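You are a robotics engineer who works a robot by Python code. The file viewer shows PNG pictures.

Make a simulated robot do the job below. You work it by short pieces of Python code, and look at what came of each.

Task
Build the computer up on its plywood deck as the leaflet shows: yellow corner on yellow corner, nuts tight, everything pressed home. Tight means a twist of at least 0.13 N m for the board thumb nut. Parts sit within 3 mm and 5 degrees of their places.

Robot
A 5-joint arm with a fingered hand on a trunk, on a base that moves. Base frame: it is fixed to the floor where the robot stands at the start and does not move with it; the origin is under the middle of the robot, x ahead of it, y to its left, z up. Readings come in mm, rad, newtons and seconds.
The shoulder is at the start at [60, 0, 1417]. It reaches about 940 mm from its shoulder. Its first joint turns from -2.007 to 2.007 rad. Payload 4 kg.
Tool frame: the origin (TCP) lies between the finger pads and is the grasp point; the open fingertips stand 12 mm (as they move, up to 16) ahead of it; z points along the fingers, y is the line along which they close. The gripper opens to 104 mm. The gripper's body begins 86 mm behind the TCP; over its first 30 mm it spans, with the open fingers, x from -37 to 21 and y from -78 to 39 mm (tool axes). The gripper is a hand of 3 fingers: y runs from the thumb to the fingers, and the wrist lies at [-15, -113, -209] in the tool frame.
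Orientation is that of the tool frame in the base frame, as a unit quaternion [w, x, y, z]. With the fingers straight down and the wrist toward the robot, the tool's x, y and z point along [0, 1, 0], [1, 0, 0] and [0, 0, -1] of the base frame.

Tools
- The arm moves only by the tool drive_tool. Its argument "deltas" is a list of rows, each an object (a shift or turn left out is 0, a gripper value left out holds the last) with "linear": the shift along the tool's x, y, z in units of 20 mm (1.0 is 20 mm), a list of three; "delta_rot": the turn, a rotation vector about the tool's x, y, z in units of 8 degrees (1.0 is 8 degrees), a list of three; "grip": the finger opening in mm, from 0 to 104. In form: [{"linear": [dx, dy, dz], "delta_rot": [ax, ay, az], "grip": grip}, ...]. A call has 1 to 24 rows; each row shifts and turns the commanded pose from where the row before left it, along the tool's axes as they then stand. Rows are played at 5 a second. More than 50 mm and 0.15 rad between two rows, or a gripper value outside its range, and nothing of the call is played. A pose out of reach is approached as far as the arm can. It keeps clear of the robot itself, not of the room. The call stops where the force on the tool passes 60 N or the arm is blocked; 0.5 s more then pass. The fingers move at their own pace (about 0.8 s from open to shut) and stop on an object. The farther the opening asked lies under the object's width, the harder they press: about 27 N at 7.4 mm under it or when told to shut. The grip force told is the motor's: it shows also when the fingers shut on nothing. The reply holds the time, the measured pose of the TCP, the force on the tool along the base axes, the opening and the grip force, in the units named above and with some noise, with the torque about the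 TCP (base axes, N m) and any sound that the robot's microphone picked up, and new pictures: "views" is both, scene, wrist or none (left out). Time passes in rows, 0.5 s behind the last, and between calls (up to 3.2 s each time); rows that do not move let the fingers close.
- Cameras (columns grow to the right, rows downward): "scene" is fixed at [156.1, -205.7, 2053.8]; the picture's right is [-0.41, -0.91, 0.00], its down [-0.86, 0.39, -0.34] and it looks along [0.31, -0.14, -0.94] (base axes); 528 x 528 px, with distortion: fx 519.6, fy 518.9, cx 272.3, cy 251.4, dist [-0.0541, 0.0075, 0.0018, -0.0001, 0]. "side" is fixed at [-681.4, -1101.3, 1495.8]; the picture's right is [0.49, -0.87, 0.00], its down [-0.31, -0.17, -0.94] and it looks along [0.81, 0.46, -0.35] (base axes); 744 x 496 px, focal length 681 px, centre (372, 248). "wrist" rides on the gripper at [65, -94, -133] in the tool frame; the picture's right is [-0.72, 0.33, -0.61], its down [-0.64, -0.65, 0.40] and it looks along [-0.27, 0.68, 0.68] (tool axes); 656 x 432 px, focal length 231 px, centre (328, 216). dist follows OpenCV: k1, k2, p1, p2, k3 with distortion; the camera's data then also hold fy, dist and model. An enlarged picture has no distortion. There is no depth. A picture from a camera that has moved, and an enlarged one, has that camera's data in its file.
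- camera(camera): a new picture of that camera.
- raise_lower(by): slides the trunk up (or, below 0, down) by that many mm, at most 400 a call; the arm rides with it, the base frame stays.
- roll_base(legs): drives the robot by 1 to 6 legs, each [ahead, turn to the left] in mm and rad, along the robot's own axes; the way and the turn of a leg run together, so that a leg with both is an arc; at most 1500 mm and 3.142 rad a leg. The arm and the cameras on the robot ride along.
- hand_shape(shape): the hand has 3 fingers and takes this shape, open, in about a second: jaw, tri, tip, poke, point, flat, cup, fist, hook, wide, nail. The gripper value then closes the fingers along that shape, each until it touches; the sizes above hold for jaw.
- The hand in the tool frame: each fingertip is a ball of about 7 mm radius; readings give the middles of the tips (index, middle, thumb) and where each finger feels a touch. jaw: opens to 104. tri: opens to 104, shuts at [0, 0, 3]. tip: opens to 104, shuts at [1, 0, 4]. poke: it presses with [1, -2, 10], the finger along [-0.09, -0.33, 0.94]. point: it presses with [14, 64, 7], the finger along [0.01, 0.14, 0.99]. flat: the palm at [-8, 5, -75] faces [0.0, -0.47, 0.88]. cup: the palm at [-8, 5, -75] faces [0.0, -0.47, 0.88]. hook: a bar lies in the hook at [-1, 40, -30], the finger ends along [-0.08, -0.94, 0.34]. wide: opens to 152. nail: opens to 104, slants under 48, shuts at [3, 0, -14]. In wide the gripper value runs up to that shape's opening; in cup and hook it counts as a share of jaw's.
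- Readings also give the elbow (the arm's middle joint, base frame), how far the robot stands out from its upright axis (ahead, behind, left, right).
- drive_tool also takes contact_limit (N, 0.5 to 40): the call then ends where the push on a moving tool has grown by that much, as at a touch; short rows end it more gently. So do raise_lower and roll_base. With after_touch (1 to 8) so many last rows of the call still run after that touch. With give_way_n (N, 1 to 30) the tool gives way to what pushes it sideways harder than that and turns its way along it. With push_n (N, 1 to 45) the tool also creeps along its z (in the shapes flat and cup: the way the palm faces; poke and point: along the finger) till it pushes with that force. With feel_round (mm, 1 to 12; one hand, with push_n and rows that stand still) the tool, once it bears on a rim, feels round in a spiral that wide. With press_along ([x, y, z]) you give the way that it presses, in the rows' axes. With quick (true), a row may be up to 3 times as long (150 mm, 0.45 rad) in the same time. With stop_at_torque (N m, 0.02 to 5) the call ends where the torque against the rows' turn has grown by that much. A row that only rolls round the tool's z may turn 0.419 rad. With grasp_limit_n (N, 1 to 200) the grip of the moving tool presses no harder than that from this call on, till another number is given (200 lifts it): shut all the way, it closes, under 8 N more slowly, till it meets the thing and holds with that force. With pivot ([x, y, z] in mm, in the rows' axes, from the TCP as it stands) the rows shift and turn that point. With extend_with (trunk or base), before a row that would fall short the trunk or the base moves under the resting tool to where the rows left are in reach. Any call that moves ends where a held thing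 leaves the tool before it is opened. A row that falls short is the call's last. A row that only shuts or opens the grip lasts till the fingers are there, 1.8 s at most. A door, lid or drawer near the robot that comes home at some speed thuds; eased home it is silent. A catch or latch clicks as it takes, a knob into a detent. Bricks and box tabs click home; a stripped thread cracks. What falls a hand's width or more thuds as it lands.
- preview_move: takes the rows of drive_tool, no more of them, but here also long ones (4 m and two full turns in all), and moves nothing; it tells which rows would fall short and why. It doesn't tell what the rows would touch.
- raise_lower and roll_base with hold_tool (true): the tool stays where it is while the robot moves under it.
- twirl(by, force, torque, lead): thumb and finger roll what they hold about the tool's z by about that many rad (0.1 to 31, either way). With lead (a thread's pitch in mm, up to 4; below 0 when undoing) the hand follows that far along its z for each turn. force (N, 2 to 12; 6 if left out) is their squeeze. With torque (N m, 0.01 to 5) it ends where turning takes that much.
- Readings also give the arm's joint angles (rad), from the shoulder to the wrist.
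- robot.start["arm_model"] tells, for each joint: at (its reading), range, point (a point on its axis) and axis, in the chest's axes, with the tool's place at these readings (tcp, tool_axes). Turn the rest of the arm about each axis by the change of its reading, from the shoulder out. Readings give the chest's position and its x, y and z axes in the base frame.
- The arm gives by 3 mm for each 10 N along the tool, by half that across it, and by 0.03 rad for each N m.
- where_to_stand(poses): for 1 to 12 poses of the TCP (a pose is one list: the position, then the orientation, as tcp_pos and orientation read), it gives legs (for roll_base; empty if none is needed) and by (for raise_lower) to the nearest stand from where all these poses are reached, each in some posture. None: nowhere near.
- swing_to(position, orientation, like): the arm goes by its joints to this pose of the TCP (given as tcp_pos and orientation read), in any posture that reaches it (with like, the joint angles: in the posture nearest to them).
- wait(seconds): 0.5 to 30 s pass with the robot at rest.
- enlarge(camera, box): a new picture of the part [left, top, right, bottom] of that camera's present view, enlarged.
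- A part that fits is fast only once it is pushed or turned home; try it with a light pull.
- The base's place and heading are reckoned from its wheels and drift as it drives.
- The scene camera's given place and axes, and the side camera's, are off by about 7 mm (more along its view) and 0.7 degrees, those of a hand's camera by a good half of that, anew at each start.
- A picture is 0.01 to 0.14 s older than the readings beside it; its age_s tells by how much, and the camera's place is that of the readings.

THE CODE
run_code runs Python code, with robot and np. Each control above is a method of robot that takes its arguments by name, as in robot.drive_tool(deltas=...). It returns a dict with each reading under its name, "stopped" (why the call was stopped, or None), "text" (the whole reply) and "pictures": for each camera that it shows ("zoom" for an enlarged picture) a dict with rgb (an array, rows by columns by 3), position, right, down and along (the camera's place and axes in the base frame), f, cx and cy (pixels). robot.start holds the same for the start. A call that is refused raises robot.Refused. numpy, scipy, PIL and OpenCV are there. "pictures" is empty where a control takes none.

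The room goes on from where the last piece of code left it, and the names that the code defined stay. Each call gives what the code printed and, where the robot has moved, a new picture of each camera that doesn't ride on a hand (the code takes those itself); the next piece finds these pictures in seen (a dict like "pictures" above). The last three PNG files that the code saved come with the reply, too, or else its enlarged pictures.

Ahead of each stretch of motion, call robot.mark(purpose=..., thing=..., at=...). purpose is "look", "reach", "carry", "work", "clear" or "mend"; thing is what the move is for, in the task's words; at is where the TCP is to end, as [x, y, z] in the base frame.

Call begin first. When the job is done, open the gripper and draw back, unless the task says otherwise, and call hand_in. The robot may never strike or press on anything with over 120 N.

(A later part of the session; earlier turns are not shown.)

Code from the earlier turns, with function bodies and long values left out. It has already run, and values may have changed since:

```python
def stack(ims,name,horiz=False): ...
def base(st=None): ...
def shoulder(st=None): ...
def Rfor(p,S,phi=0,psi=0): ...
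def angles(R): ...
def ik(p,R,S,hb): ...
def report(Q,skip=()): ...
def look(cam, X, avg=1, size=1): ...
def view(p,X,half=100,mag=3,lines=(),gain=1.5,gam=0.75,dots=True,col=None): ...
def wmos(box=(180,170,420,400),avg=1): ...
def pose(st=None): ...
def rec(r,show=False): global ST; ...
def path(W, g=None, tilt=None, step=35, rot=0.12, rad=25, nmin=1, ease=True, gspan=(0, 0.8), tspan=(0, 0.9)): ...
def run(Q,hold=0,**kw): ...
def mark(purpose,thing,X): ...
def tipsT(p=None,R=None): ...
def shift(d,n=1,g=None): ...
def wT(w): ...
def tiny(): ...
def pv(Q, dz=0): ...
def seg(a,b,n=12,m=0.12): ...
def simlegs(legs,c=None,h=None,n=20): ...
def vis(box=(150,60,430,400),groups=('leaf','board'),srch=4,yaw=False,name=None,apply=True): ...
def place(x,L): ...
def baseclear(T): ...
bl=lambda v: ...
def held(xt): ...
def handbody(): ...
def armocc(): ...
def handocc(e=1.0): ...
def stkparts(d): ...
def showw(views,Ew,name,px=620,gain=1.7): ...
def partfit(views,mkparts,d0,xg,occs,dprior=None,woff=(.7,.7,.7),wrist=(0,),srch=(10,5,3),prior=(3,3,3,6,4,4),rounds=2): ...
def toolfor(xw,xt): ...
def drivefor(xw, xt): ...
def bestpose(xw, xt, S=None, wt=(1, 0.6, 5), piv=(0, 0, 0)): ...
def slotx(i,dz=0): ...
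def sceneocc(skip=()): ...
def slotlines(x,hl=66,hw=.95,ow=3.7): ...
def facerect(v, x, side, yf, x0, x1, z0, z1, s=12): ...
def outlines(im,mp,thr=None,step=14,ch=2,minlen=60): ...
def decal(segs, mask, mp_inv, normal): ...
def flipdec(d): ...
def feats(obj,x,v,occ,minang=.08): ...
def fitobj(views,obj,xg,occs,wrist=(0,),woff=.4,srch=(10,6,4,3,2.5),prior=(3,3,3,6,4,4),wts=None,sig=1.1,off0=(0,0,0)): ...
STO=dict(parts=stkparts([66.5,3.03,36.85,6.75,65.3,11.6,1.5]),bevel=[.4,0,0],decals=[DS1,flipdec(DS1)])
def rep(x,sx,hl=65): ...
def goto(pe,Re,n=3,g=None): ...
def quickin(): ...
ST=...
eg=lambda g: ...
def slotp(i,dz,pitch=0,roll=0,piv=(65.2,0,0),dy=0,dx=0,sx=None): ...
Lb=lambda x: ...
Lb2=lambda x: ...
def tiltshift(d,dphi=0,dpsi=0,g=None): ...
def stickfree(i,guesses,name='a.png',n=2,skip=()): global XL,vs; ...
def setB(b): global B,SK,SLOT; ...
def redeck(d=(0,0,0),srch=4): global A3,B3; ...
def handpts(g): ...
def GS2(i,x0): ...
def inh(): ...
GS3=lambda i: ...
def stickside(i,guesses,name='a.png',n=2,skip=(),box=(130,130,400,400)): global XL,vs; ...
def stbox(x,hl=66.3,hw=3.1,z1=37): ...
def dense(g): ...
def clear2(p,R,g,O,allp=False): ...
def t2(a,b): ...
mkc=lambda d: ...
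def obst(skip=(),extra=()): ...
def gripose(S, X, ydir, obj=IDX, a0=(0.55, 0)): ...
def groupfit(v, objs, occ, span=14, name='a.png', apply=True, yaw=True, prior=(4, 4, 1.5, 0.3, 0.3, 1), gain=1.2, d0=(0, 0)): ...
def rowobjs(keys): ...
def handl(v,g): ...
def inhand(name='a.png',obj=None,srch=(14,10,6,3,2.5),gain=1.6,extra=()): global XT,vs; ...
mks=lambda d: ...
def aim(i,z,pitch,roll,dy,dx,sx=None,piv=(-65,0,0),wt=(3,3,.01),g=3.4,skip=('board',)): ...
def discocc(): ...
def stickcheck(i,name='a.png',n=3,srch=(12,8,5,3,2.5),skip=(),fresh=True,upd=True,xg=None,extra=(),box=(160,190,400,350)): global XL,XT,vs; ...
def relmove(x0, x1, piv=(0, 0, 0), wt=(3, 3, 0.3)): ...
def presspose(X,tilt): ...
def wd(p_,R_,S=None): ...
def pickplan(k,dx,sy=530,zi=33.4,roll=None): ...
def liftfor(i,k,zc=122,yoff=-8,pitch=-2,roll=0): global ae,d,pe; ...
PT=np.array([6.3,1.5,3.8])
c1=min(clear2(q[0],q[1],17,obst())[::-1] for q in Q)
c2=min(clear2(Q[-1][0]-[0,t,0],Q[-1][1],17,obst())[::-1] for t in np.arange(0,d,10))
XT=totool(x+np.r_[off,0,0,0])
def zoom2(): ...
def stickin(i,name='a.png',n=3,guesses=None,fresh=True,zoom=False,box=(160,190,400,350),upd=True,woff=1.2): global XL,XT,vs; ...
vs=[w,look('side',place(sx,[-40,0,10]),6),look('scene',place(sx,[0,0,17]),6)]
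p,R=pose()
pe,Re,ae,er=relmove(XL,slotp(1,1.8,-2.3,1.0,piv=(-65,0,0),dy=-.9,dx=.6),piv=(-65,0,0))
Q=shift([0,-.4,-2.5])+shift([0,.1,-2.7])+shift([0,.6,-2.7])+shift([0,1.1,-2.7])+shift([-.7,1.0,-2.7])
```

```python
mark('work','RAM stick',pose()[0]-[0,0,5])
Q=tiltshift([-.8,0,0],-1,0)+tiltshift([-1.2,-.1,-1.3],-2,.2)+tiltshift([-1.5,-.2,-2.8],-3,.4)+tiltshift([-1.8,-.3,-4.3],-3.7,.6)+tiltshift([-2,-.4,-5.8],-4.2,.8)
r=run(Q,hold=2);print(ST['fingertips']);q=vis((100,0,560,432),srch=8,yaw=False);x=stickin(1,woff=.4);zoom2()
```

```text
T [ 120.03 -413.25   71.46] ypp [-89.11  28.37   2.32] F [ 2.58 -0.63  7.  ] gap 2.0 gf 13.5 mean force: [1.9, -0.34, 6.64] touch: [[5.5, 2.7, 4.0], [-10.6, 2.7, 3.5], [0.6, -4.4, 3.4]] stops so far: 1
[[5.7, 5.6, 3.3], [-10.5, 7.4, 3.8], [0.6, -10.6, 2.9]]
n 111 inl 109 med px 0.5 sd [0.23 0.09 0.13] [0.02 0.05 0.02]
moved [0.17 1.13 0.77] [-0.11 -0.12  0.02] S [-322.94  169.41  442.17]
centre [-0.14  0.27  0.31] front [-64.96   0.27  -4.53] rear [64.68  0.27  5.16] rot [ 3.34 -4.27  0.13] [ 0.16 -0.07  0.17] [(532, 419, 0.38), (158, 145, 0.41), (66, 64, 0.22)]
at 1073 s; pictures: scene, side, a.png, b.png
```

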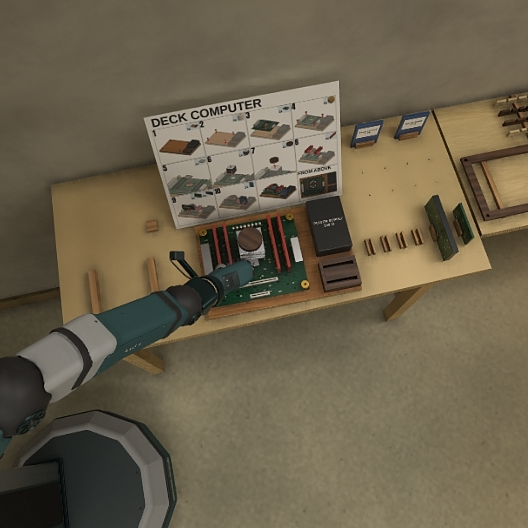

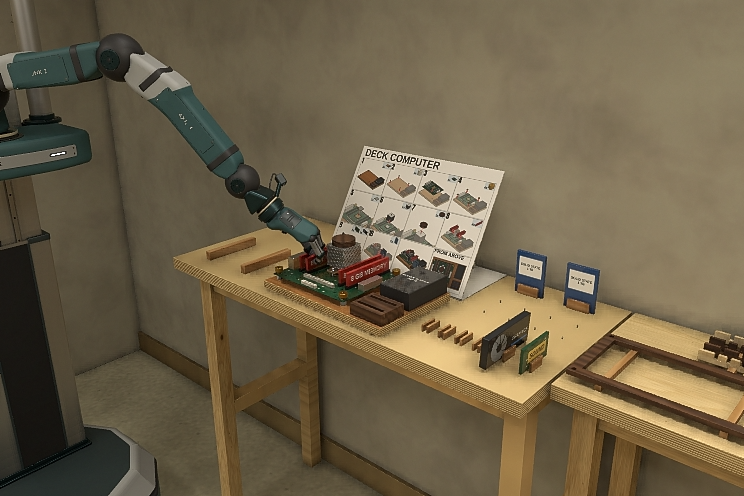

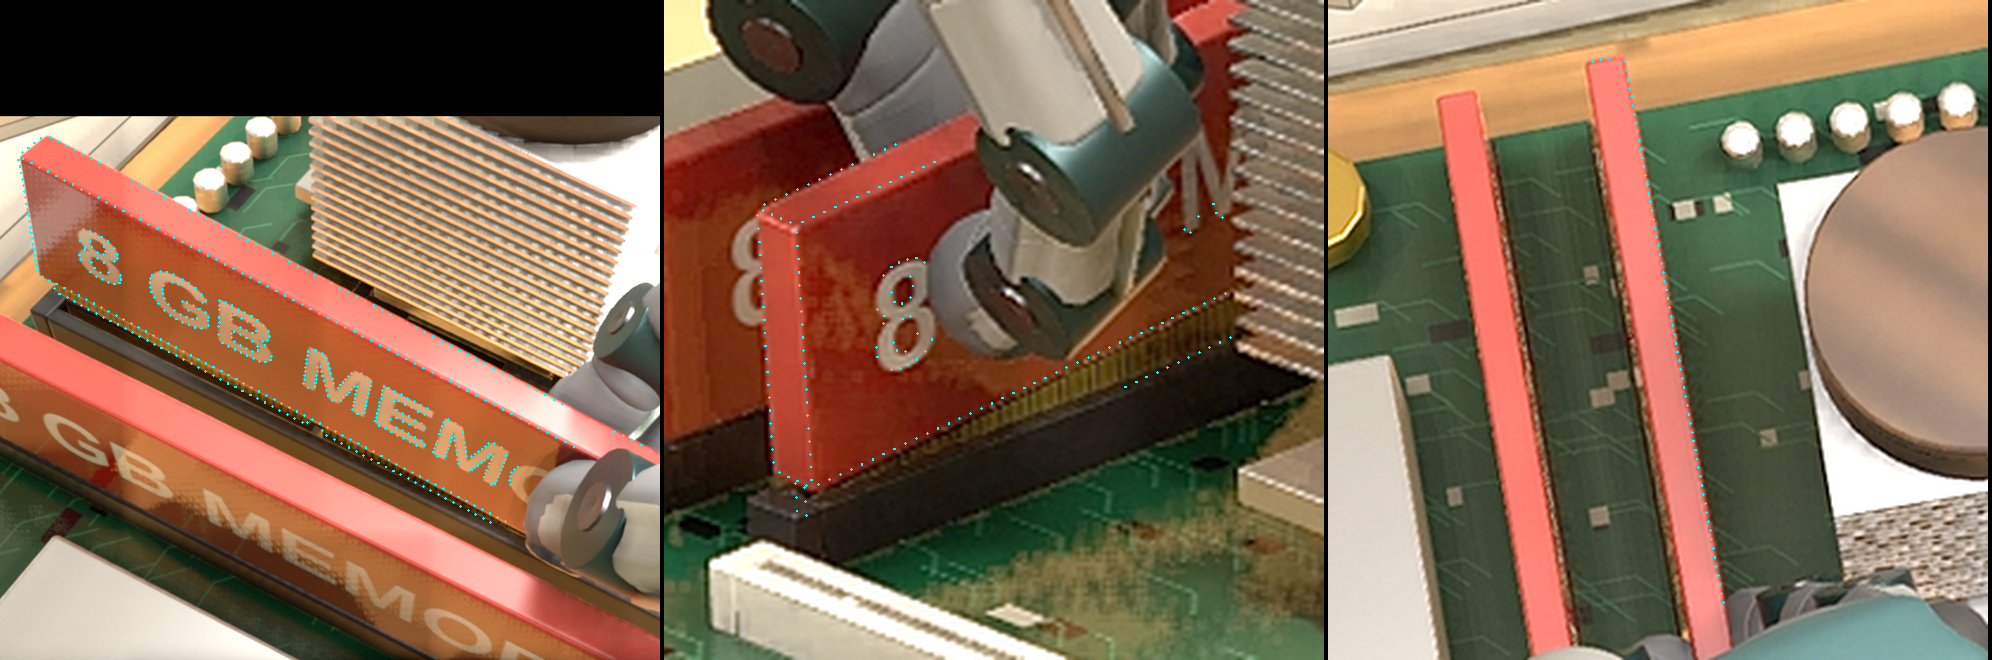

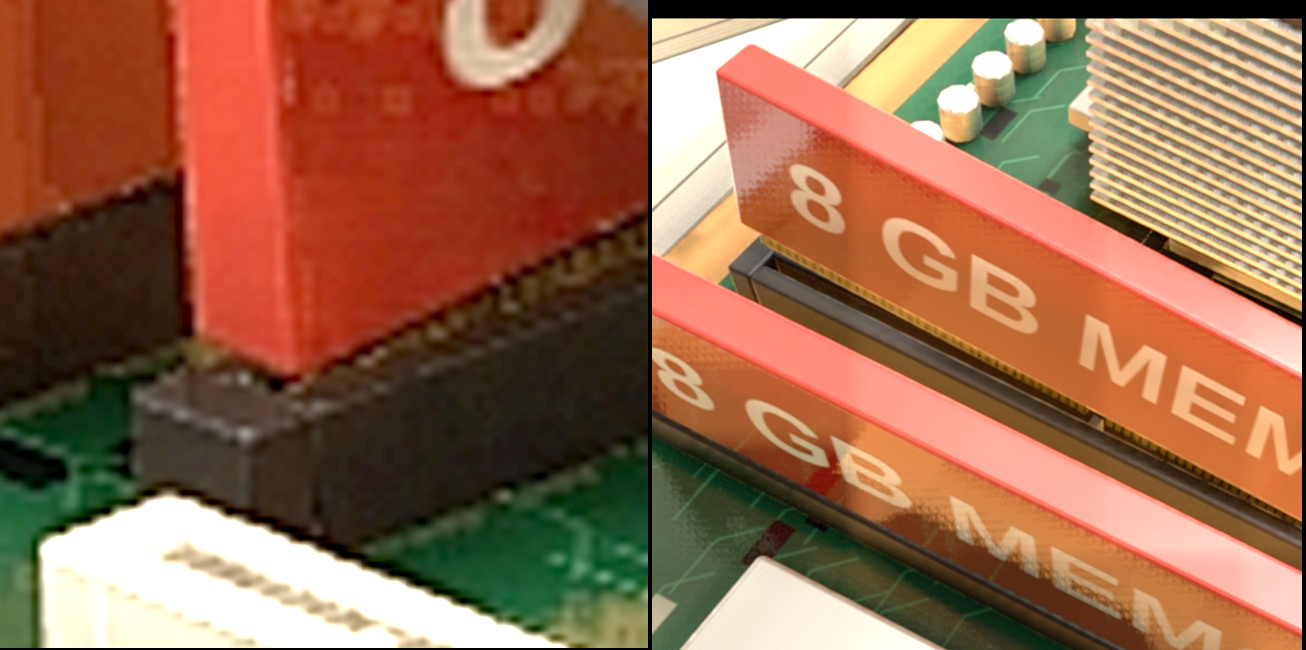

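```python
Q=shift([.4,.3,-1.4])+shift([.8,.6,-2.8])+shift([1.0,.8,-4])
r=run(Q,hold=2);print(ST['fingertips']);q=vis((100,0,560,432),srch=8,yaw=False);x=stickin(1,woff=.4);zoom2()
```

```text
T [ 121.11 -411.39   69.43] ypp [-89.06  28.41   2.34] F [-0.82 -0.79  9.9 ] gap 2.0 gf 12.8 mean force: [-1.28, -0.95, 9.67] touch: [[5.9, 0.9, 3.9], [-10.6, 0.8, 3.9], [-0.2, -5.2, 2.9]] stops so far: 1
[[5.7, 5.6, 3.3], [-10.5, 7.4, 3.8], [0.6, -10.6, 2.9]]
n 110 inl 108 med px 0.46 sd [0.23 0.08 0.13] [0.02 0.05 0.02]
moved [-0.32 -0.39  0.91] [-0.17 -0.19  0.  ] S [-323.67  169.27  443.08]
centre [ 0.09  0.89 -1.5 ] front [-64.76   0.92  -5.87] rear [64.95  0.86  2.87] rot [ 3.97 -3.86  0.11] [ 0.06 -0.25  0.25] [(520, 410, 0.5), (148, 145, 0.34), (118, 113, 0.25)]
at 1074 s; pictures: scene, side, a.png, b.png
```

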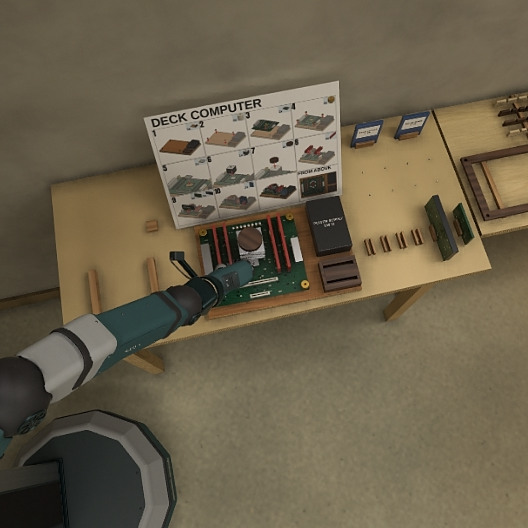

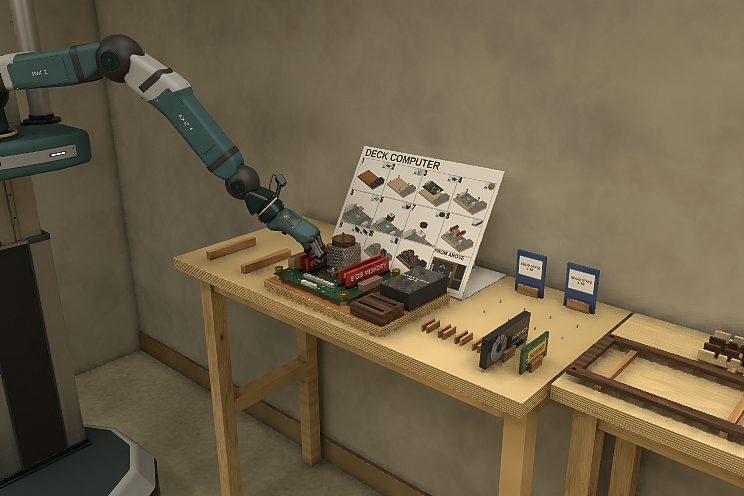

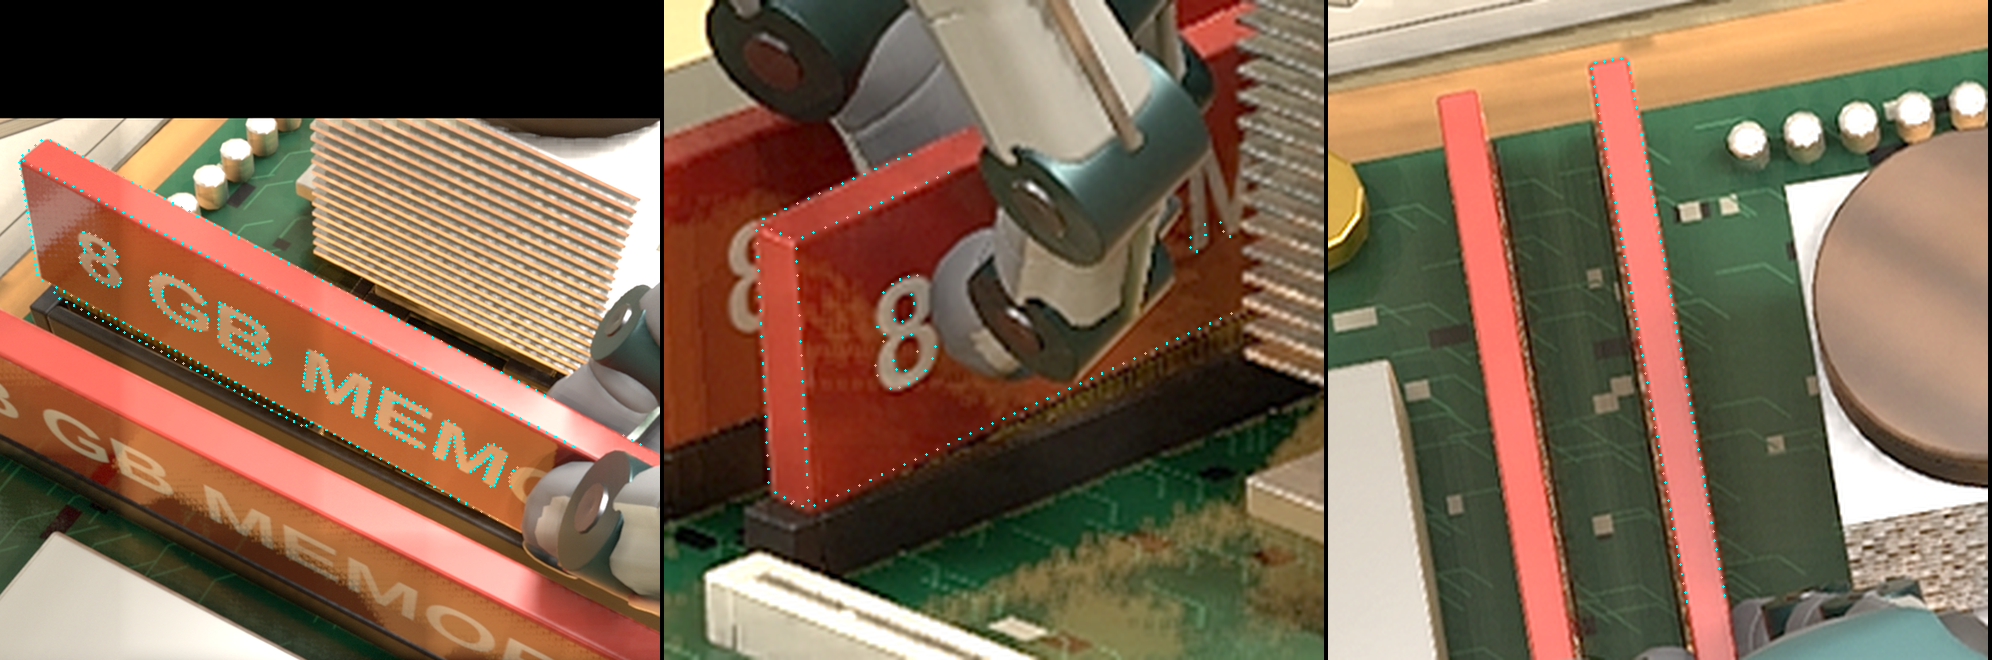

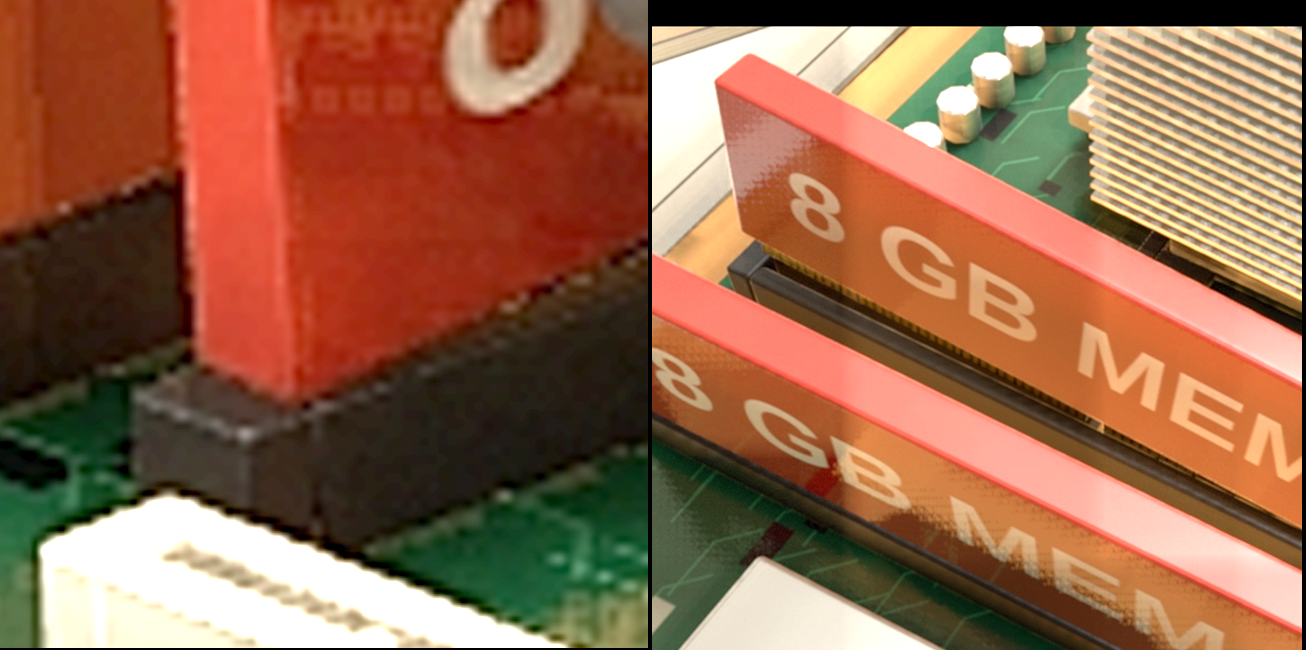

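```python
XS2=XL.copy();p,R=pose();mark('clear','RAM stick',p+[0,0,24])
Q=shift([0,-.2,3])+shift([-.2,-.4,5.5])+shift([-.8,-.4,6.5],g=8.)+shift([-1.5,-.4,8],g=8.)+shift([-2.5,-.4,14],g=8.)+shift([-4,-.4,23],g=8.)+shift([-6,-.4,33],g=8.)
r=run(Q,grasp_limit_n=5);print(tipsT().round(1));q=vis((100,0,560,432),srch=8,yaw=False);x=stickin(1,upd=False,woff=.4,guesses=[XS2,XS2+[0,0,0,-4,0,0]]);XS2=x.copy()
Xp=place(XS2,[4,0,36.85])+[0,0,7];S0=shoulder()
TP=np.array([[6.3,1.5,3.8],[-11.5,2,2.3],[-2.3,1,.6]])
for sy in (-100,-250,-400,-550,-650,-750):
    S=np.array([S0[0],sy,S0[2]]);res=[]
    for ph in range(-20,21,2):
      for ps in range(-20,21,4):
        a=np.radians([ph,ps]);p_=Xp.copy()
        for _ in range(4): p_=Xp-Rfor(p_,S,*a)@PT
        R_=Rfor(p_,S,*a);c=min(clear2(p_-[0,0,8],R_,0,obst(('s1',)))[1][0],clear2(p_-[-5,0,8],R_,0,obst(('s1',)))[1][0]);t=TP@R_.T
        if c>3: res.append((round(np.degrees(np.arccos(-R_[2,2]))),c,ph,ps,round(np.degrees(angles(R_)[0])),R_[:,2].round(2).tolist(),(t[1:]-t[0]).round(1).tolist(),clear2(p_-[0,0,8],R_,0,{'s1':obst()['s1']})[1][0]))
    print(sy,sorted(res)[:2])
```

```text
T [ 113.94 -410.53  100.1 ] ypp [-89.41  28.28   2.47] F [ 0.24 -0.38  0.8 ] gap 7.6 gf 0.0 stops so far: 1
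[[ 120.8 -421.6   98.3]
 [ 106.6 -421.4   91.2]
 [ 115.  -398.5   97.8]]
n 125 inl 123 med px 0.49 sd [0.21 0.09 0.14] [0.02 0.04 0.02]
moved [ 0.28 -0.36 -2.32] [-0.08 -0.12 -0.02] S [-322.24  168.17  440.96]
centre [-0.03  0.9  -1.35] front [-64.88   0.84  -5.76] rear [64.82  0.96  3.07] rot [ 1.47 -3.9   0.1 ] [ 0.14 -0.19  0.03] [(662, 566, 0.51), (336, 316, 0.3), (92, 67, 0.88)]
-100 [(28, 3.2, -20, 20, 10, [-0.25, -0.39, -0.88], [[5.9, -15.4, 6.9], [2.8, -6.6, 5.8]], 5.3)]
-250 [(21, 3.1, -20, 8, 11, [-0.06, -0.36, -0.93], [[4.7, -15.6, 7.4], [1.7, -6.8, 6.0]], 5.1), (22, 3.1, -18, 12, 12, [-0.13, -0.34, -0.93], [[5.3, -15.7, 6.7], [2.2, -6.9, 5.7]], 5.2)]
-400 [(14, 3.3, -14, 0, 16, [0.07, -0.23, -0.97], [[5.1, -16.1, 5.8], [1.6, -7.4, 5.2]], 5.4), (14, 3.5, -12, 8, 17, [-0.07, -0.24, -0.97], [[6.2, -16.0, 5.0], [2.5, -7.4, 4.9]], 5.8)]
-550 [(4, 3.2, -4, 0, 20, [0.02, -0.07, -1.0], [[6.4, -16.5, 2.7], [2.3, -8.0, 3.8]], 5.9), (6, 3.2, -6, 0, 22, [0.04, -0.1, -0.99], [[7.1, -16.0, 3.4], [2.7, -7.8, 4.1]], 6.7)]
-650 [(17, 3.1, -6, 16, 38, [-0.15, -0.25, -0.96], [[12.0, -12.9, 3.1], [5.6, -6.0, 4.1]], 3.8), (18, 3.1, -8, 16, 43, [-0.11, -0.29, -0.95], [[13.0, -11.7, 3.7], [6.0, -5.4, 4.3]], 3.9)]
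-750 [(20, 3.3, -4, 20, 45, [-0.19, -0.29, -0.94], [[13.4, -11.6, 2.4], [6.5, -5.4, 3.7]], 3.5), (21, 3.5, -6, 20, 50, [-0.14, -0.33, -0.93], [[14.5, -10.0, 3.0], [6.9, -4.6, 4.0]], 3.7)]
at 1076 s; pictures: scene, side, a.png
```

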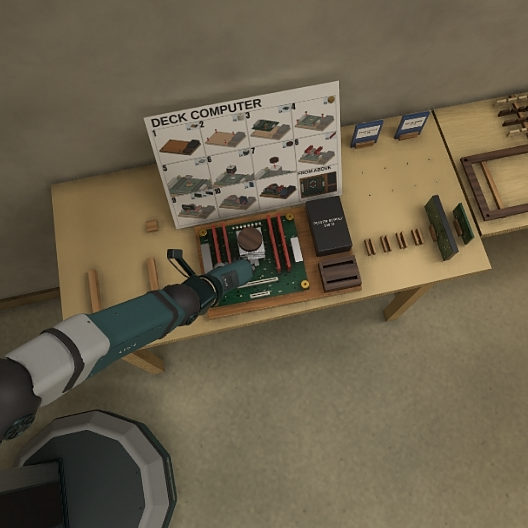

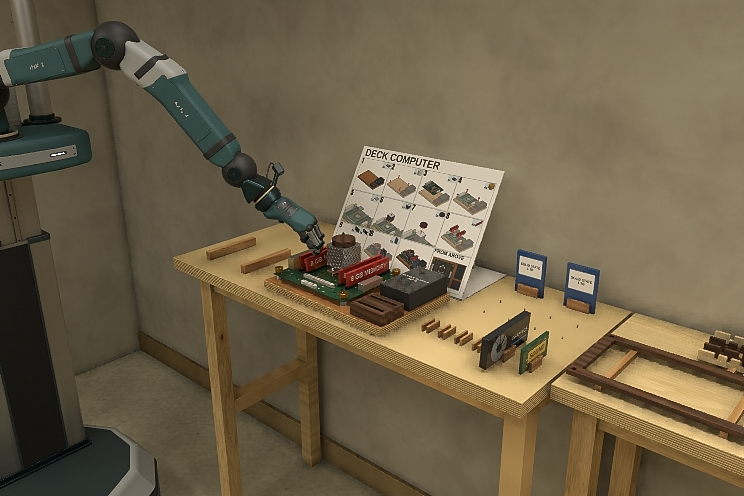

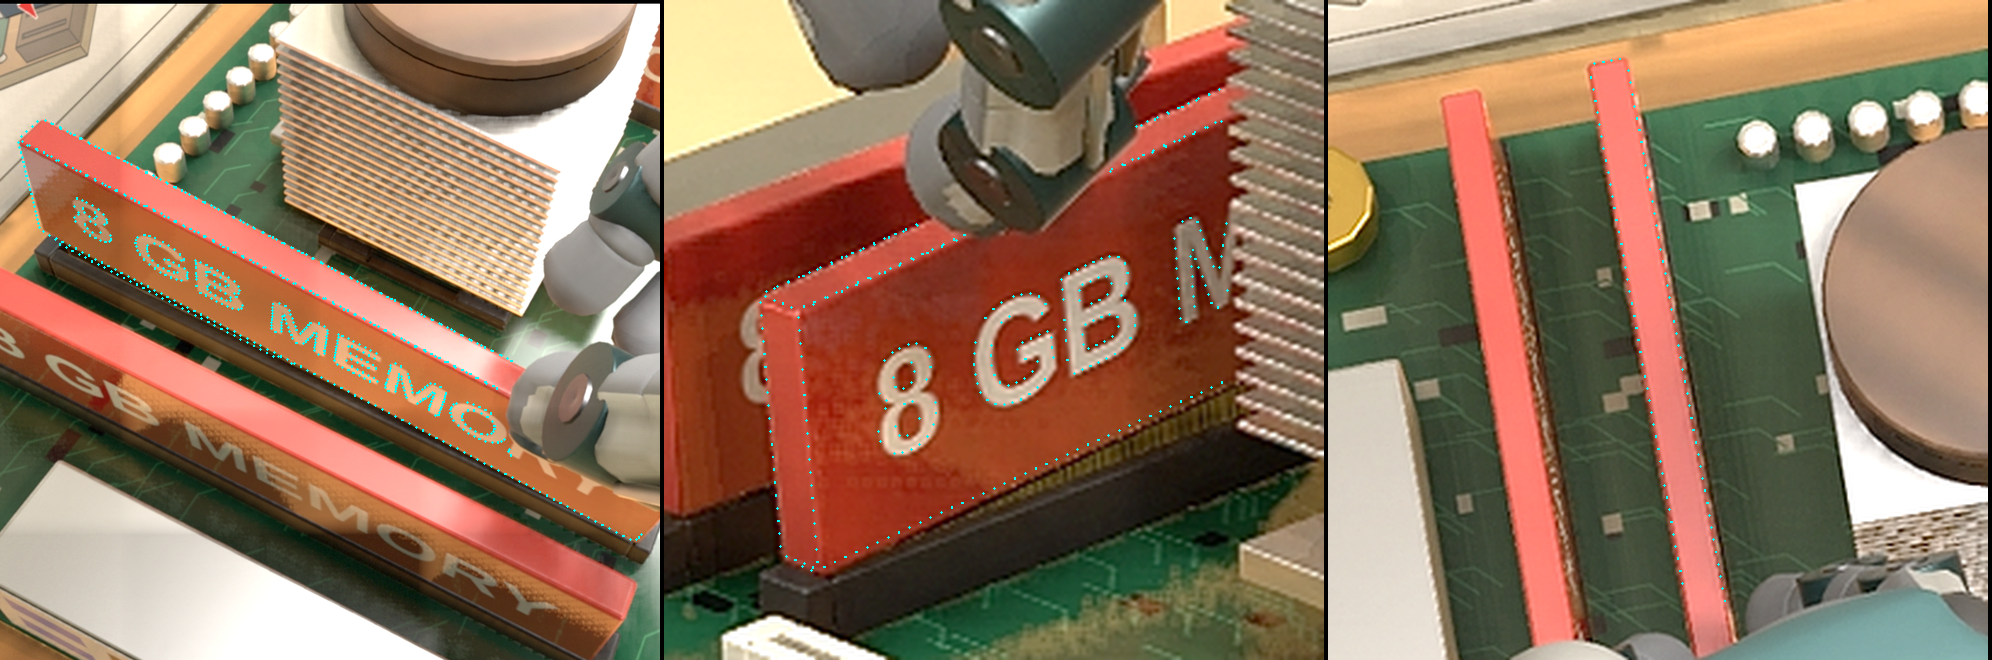

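```python
S=np.array([S0[0],-545,S0[2]]);d=S0[1]-S[1]
def presspose2(X,tilt,S):
    a=np.radians(tilt);p_=np.array(X,float)
    for _ in range(5): p_=np.array(X,float)-Rfor(p_,S,*a)@PT
    return p_,Rfor(p_,S,*a),a
pp,Rp,ap=presspose2(Xp,(-6,0),S);print(pp,ik(pp,Rp,S,base()[1]),clear2(pp-[0,0,8],Rp,0,obst(),True))
ph_=pp+[0,d+14,0];ph_[2]=138;p,R=pose()
Q=path([p+[-2,12,36],np.array([140,-150,145.]),ph_],g=0,tilt=ap,step=45,rot=.14,rad=60,gspan=(.3,.8));report(Q);print(pv(Q))
O=obst((),[('s2',stbox(XS2))])
print(min(clear2(q[0],q[1],6,O)[::-1] for q in Q),min(clear2(Q[-1][0]-[0,t,0],Q[-1][1],0,O)[::-1] for t in np.arange(0,d+12,6)),baseclear(simlegs([[d,0]])),np.degrees(base()[1]),d)
tiny()
```

```text
[ 162.05 -415.8    89.72] (array([-1.81,  0.84,  2.09, -0.45, -0.17]), array([ -52.19, -478.01,  638.67]), np.float64(412.88140923459287)) [('hs', (3.4, 43)), ('disc', (6.6, 7)), ('s1', (9.9, 29))]
rows 20 clear (15.4, 'disc', 1, 0) | q (array([-1.84,  0.67,  1.38, -0.4 , -0.17]), array([-0.6 ,  1.11,  2.22, -0.1 ,  0.76]), 583)
would fall short: row 19, 20 (row 19: the arm would meet the robot's body; short by 4.0 mm and 0.017 rad; the last pose is in reach with the trunk moved by 50.0 mm; with extend_with the robot looks for a place from which the rows are in reach)
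((21.2, 0), 'hs') ((20.1, 7), 'disc') {'legL': 55, 'legR': 294, 'bin': 198, 'wall': 443} -89.96282138658628 713.1702918576229
at 1076 s; pictures: scene, side, t.png
```

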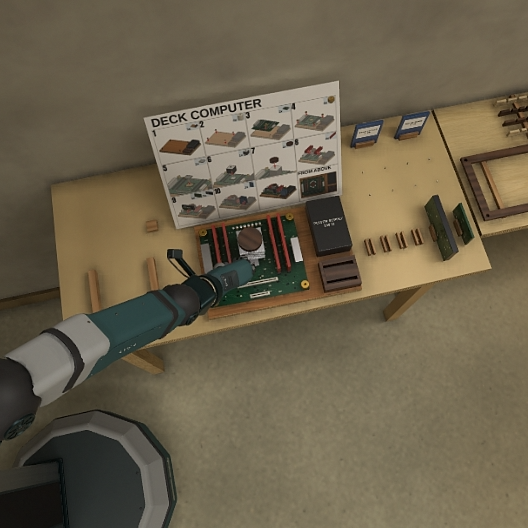

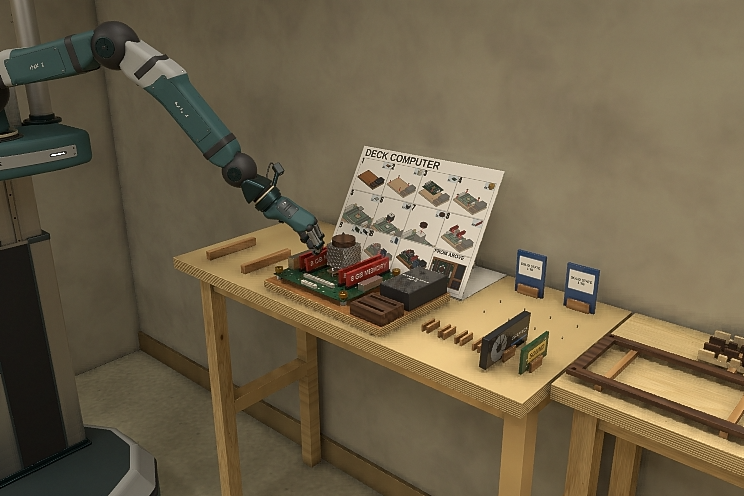

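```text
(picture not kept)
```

```python
for sy,tl in ((-530,(-7,0)),(-515,(-8,0)),(-500,(-9,0)),(-515,(-8,4)),(-545,(-6,0))):
    S=np.array([S0[0],sy,S0[2]]);d=S0[1]-S[1];pp,Rp,ap=presspose2(Xp,tl,S)
    ph_=pp+[0,d+12,0];ph_[2]=134
    Q=path([p+[-2,12,36],np.array([140,-150,140.]),ph_],g=0,tilt=ap,step=45,rot=.14,rad=60,gspan=(.3,.8))
    Q2=[(pp+[0,d,0]+[0,0,dz],Rp,None) for dz in (10,-20)]
    print(sy,tl,ik(ph_,Q[-1][1],S0,base()[1])[0].round(2),Rp[:,2].round(2),clear2(pp-[0,0,8],Rp,0,obst(),True)[:2],pv(Q[::2]+[Q[-1]]+Q2)[:120])
tiny()
```

```text
-530 (-7, 0) [-1.81  0.71  2.14 -0.37 -0.2 ] [ 0.04 -0.11 -0.99] [('hs', (3.9, 43)), ('disc', (6.5, 7))] every row is in reach
-515 (-8, 0) [-1.78  0.71  2.15 -0.38 -0.23] [ 0.05 -0.13 -0.99] [('hs', (4.0, 7)), ('disc', (6.5, 7))] every row is in reach
-500 (-9, 0) [-1.76  0.71  2.17 -0.39 -0.26] [ 0.06 -0.15 -0.99] [('hs', (4.0, 7)), ('disc', (6.4, 7))] every row is in reach
-515 (-8, 4) [-1.78  0.71  2.11 -0.27 -0.25] [-0.01 -0.16 -0.99] [('hs', (4.3, 7)), ('disc', (6.9, 7))] every row is in reach
-545 (-6, 0) [-1.84  0.72  2.13 -0.36 -0.17] [ 0.04 -0.1  -0.99] [('hs', (3.4, 43)), ('disc', (6.6, 7))] would fall short: row 11 (row 11: the arm would meet the robot's body; short by 17.0 mm and 0.035 rad; another posture o
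at 1076 s; pictures: scene, side, t.png
```

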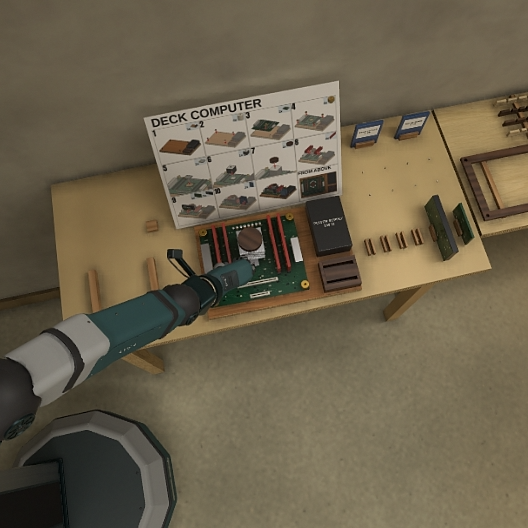

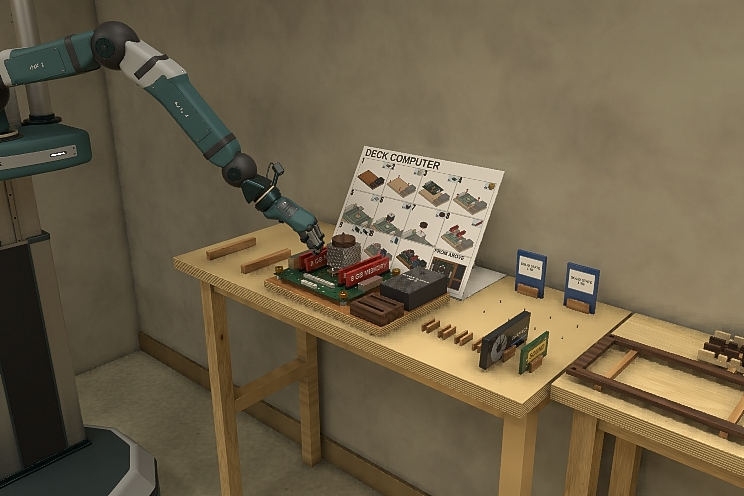

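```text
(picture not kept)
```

```python
S=np.array([S0[0],-510,S0[2]]);d=S0[1]-S[1];pp,Rp,ap=presspose2(Xp,(-8,2),S)
ph_=pp+[0,d+12,0];ph_[2]=136
Q=path([p+[-2,12,36],np.array([140,-150,142.]),ph_],g=0,tilt=ap,step=45,rot=.14,rad=60,gspan=(.3,.8));report(Q)
c1=min(clear2(q[0],q[1],6,O)[::-1] for q in Q);c2=min(clear2(Q[-1][0]-[0,t,0],Q[-1][1],0,O)[::-1] for t in np.arange(0,d+12,6));print(c1,c2);assert c2[0][0]>14
mark('reach','RAM stick',pp)
r=run(Q,grasp_limit_n=200);r=rec(robot.roll_base(legs=[[round(d,1),0.0]]))
q=vis((100,0,560,432),srch=18,yaw=True);q=vis((100,0,560,432),srch=4,yaw=True,name='a.png');print(ST['fingertips'],tipsT().round(1),np.degrees(base()[1]))
```

```text
rows 19 clear (16.2, 'disc', 1, 0) | q (array([-1.77,  0.67,  1.38, -0.35, -0.24]), array([-0.6 ,  1.1 ,  2.2 , -0.1 ,  0.76]), 583)
((22.1, 0), 'hs') ((14.0, 7), 'disc')
Traceback (most recent call last):
  File "code419", line 4, in <module>
    c1=min(clear2(q[0],q[1],6,O)[::-1] for q in Q);c2=min(clear2(Q[-1][0]-[0,t,0],Q[-1][1],0,O)[::-1] for t in np.arange(0,d+12,6));print(c1,c2);assert c2[0][0]>14
                                                                                                                                                        ^^^^^^^^^^^
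AssertionError
at 1076 s; pictures: none, as the robot has not moved
```

```python
ph_[2]=140
Q=path([p+[-2,12,36],np.array([140,-150,143.]),ph_],g=0,tilt=ap,step=45,rot=.14,rad=60,gspan=(.3,.8));print(pv(Q))
mark('reach','RAM stick',pp)
r=run(Q,grasp_limit_n=200);r=rec(robot.roll_base(legs=[[round(d,1),0.0]]))
q=vis((100,0,560,432),srch=18,yaw=True);q=vis((100,0,560,432),srch=4,yaw=True,name='a.png');print(ST['fingertips'],tipsT().round(1),np.degrees(base()[1]))
```

```text
every row is in reach
T [163.3  274.6  140.27] ypp [22.7  -8.13  2.  ] F [ 0.7   0.08 -0.9 ] gap 0.0 gf 27.1 stops so far: 1
T [ 159.13 -405.59  140.28] ypp [22.92 -8.1   2.  ] F [-0.1   0.89  0.6 ] gap 0.0 gf 26.7 stops so far: 1
n 145 inl 142 med px 0.47 sd [0.1  0.07 0.15] [0.01 0.03 0.01]
moved [3.67 0.8  0.96] [ 0.15  0.18 -0.52] S [-325.15 -508.33  441.92]
n 143 inl 141 med px 0.48 sd [0.1  0.07 0.16] [0.01 0.03 0.01]
moved [-0.   -0.    0.01] [0.15 0.18 0.  ] S [-325.15 -508.34  441.93]
[[6.8, 2.8, 3.9], [-8.4, 0.6, 3.2], [0.1, -1.9, 1.7]] [[ 162.9 -398.1  136.3]
 [ 166.6 -412.7  139.2]
 [ 161.  -405.7  139.6]] -90.26621937332452
at 1084 s; pictures: scene, side, a.png
```

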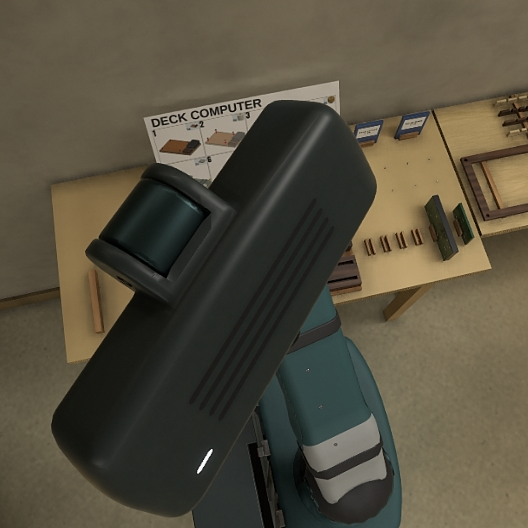

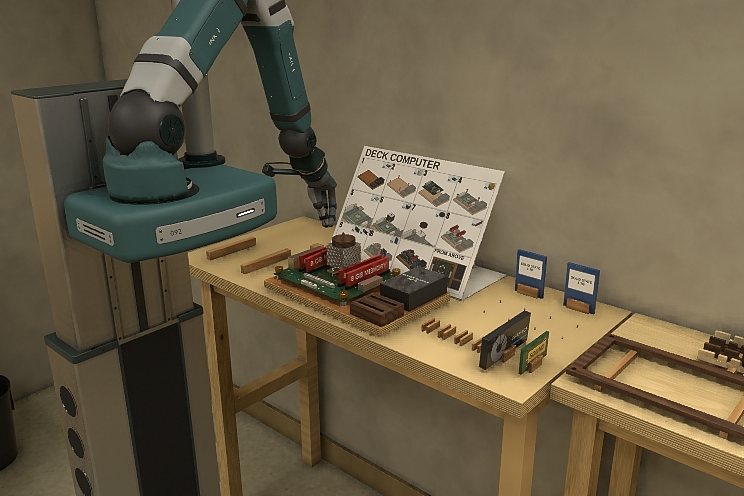

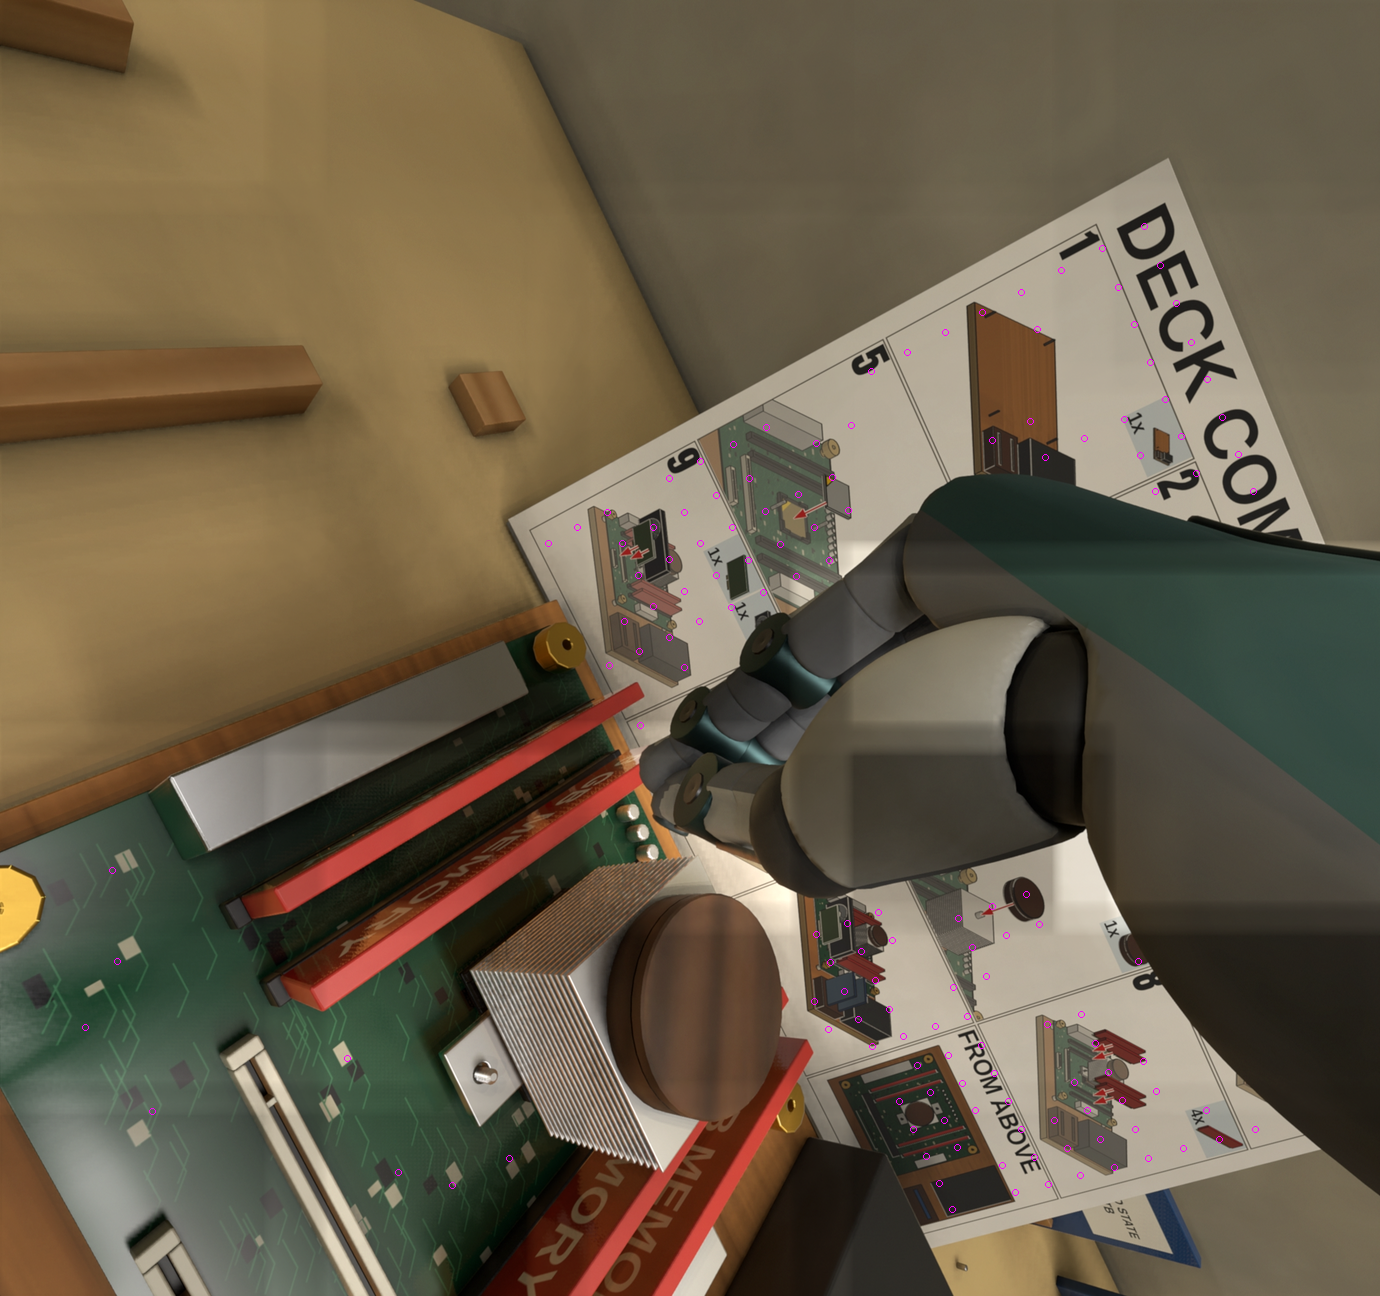

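```python
W1084=wT(wmos((100,180,420,432),1))
PT=np.array(ST['fingertips'][0]);Xp=place(XS2,[4,0,36.85])+[0,0.3,7+5];pp,Rp,ap=presspose(Xp,(-8,2));p,R=pose()
Q=path([pp+[0,4,26],pp],tilt=ap,step=18,rad=12);print([clear2(q[0],q[1],0,obst())[1][0] for q in Q])
r=run(Q,hold=2);q=vis((100,0,560,432),srch=6,yaw=False);print(ST['fingertips'],tipsT().round(1),'top',place(XS2,[4,0,36.85]))
p,R=pose();vS=look('side',p,3);w=wT(wmos((200,150,420,350)))
L=[place(XS2,seg([-66,s_,36.85],[66,s_,36.85],60,0)) for s_ in (-3,3)]
stack([view(vS,p+[0,0,0],110,3,bl(vS)+L,col=1),view(w,p+[0,0,0],330,1,bl(w)+L,col=1,gain=2.2)],'a.png',True)
```

```text
[18.9, 10.5, 5.9, 4.0, 3.3]
T [ 160.61 -416.15   93.71] ypp [21.2  -8.1   2.17] F [-0.06 -0.41 -1.1 ] gap 0.0 gf 26.6 mean force: [-0.11, 0.28, 0.02] stops so far: 1
n 123 inl 123 med px 0.45 sd [0.06 0.05 0.12] [0.01 0.02 0.01]
moved [0.85 0.03 1.59] [0.12 0.06 0.09] S [-323.71 -508.7   442.62]
[[6.8, 2.8, 3.9], [-8.4, 0.6, 3.2], [0.1, -1.9, 1.7]] [[ 161.7 -409.4   90.4]
 [ 165.1 -424.1   93.3]
 [ 159.7 -417.    93.7]] top [ 161.26 -409.79   78.28]
at 1086 s; pictures: scene, side, a.png
```

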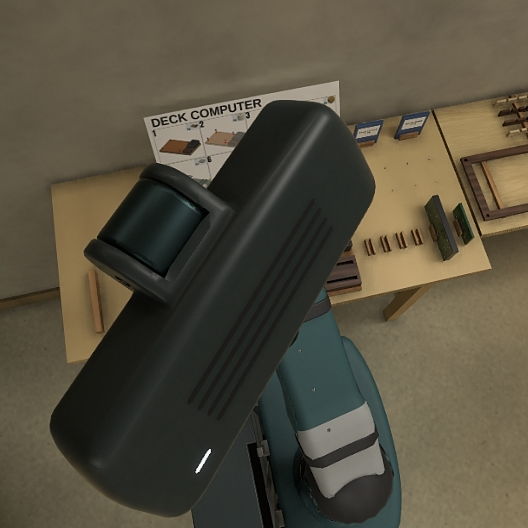

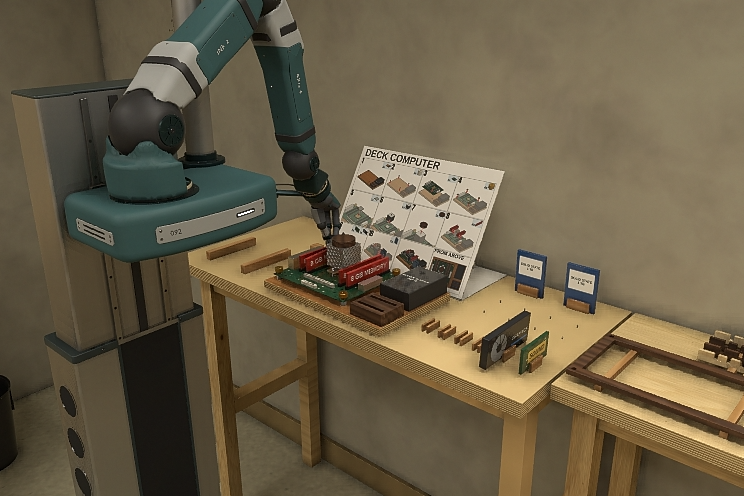

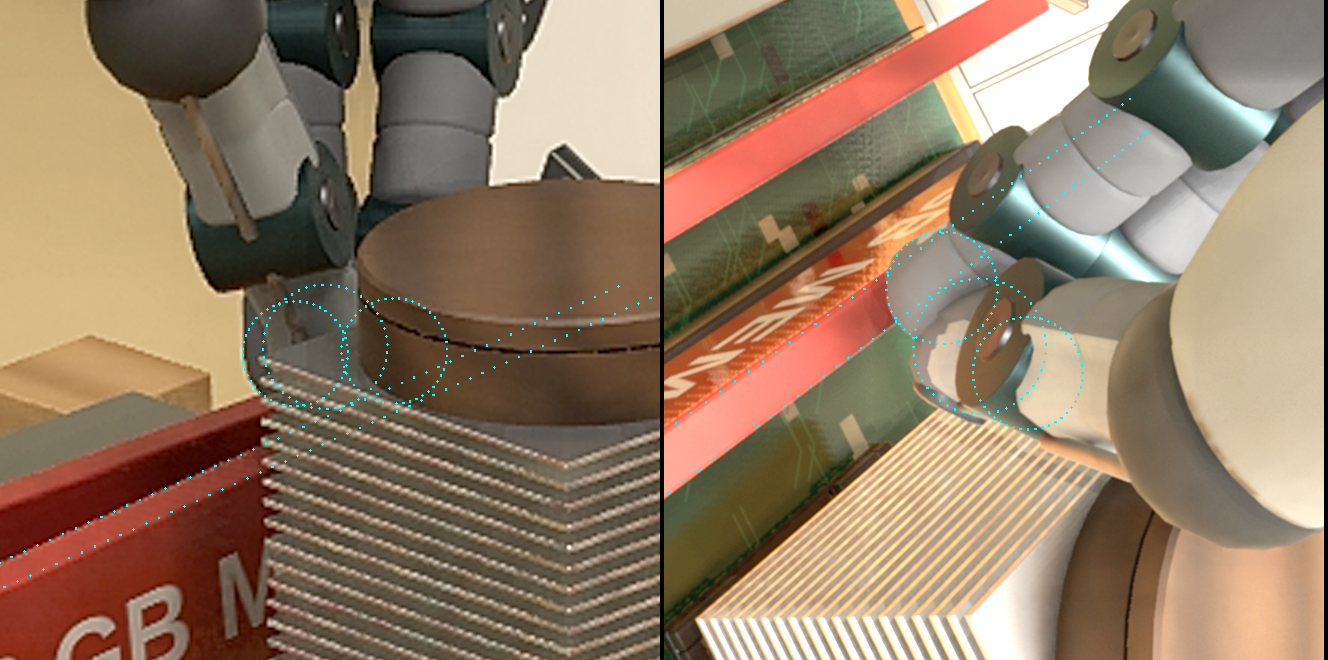

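```python
p,R=pose();mark('work','RAM stick',p+[0,0,-11])
Q=shift([0,0,-2.5])+shift([0,0,-5.5])+shift([0,.2,-9.5])+shift([0,.4,-13.5])+shift([0,.6,-17.5])+shift([0,.7,-21])
r=run(Q,hold=1,contact_limit=25);print(tipsT().round(1));q=vis((100,0,560,432),srch=10,yaw=False)
def stickin2(i,guesses,box=(140,170,420,400),woff=.5,name='a.png'):
    global vs,XL
    sx=slotx(i);c_=place(sx,[0,0,17]);vs=[wT(wmos(box,1)),look('side',c_,3)]
    O=obst(('table','deck','board','s%d'%(i+1)));HO=handocc()+handbody()+[(a,b-.3,c+.3) for a,b,c in O.values()]+discocc()+[(sx,[-70,-3.5,-7],[70,3.5,0])];best=None
    for g_ in guesses:
        x,off,inf,Ew=fitobj(vs,STO,g_,[HO,HO+armocc()],srch=(14,8,4,3,2.5),woff=woff,prior=(1,1,3,6,4,2));sc=sum(a[1]*k for a,k in zip(inf[0],(1,2)))
        if best is None or sc>best[0]: best=(sc,x,off,inf,Ew)
    _,XL,off,inf,Ew=best;print(*rep(XL,sx),off,inf[0]);showw(vs,Ew,name,px=800,gain=2.2);return XL
x=stickin2(1,[XS2]+[slotp(1,dz,pit,rl,piv=(0,0,0)) for dz,pit in ((-6,0),(-4,-1.5)) for rl in (-3,0,3)])
```

```text
T [ 166.35 -412.47   86.3 ] ypp [21.11 -8.02  1.17] F [0.68 0.27 3.2 ] gap 0.0 gf 26.9 heard: snap stops so far: 1 stopped in row 7: the force on the tool changed by as much as was asked; the commanded pose now lies on the row's line, as far along as the tool got
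[[ 167.  -406.2   81.6]
 [ 170.  -420.4   84.3]
 [ 164.8 -413.7   83.6]]
n 112 inl 112 med px 0.42 sd [0.06 0.05 0.12] [0.01 0.02 0.01]
moved [-1.26  0.71 -0.33] [0.18 0.09 0.08] S [-325.28 -508.03  442.09]
centre [-0.45  0.3  -5.57] front [-65.45   0.32  -5.82] rear [64.55  0.29 -5.33] rot [-1.38 -0.22 -0.02] [-0.13  0.05 -0.16] [(175, 158, 0.29), (328, 314, 0.3)]
at 1088 s; pictures: scene, side, a.png
```

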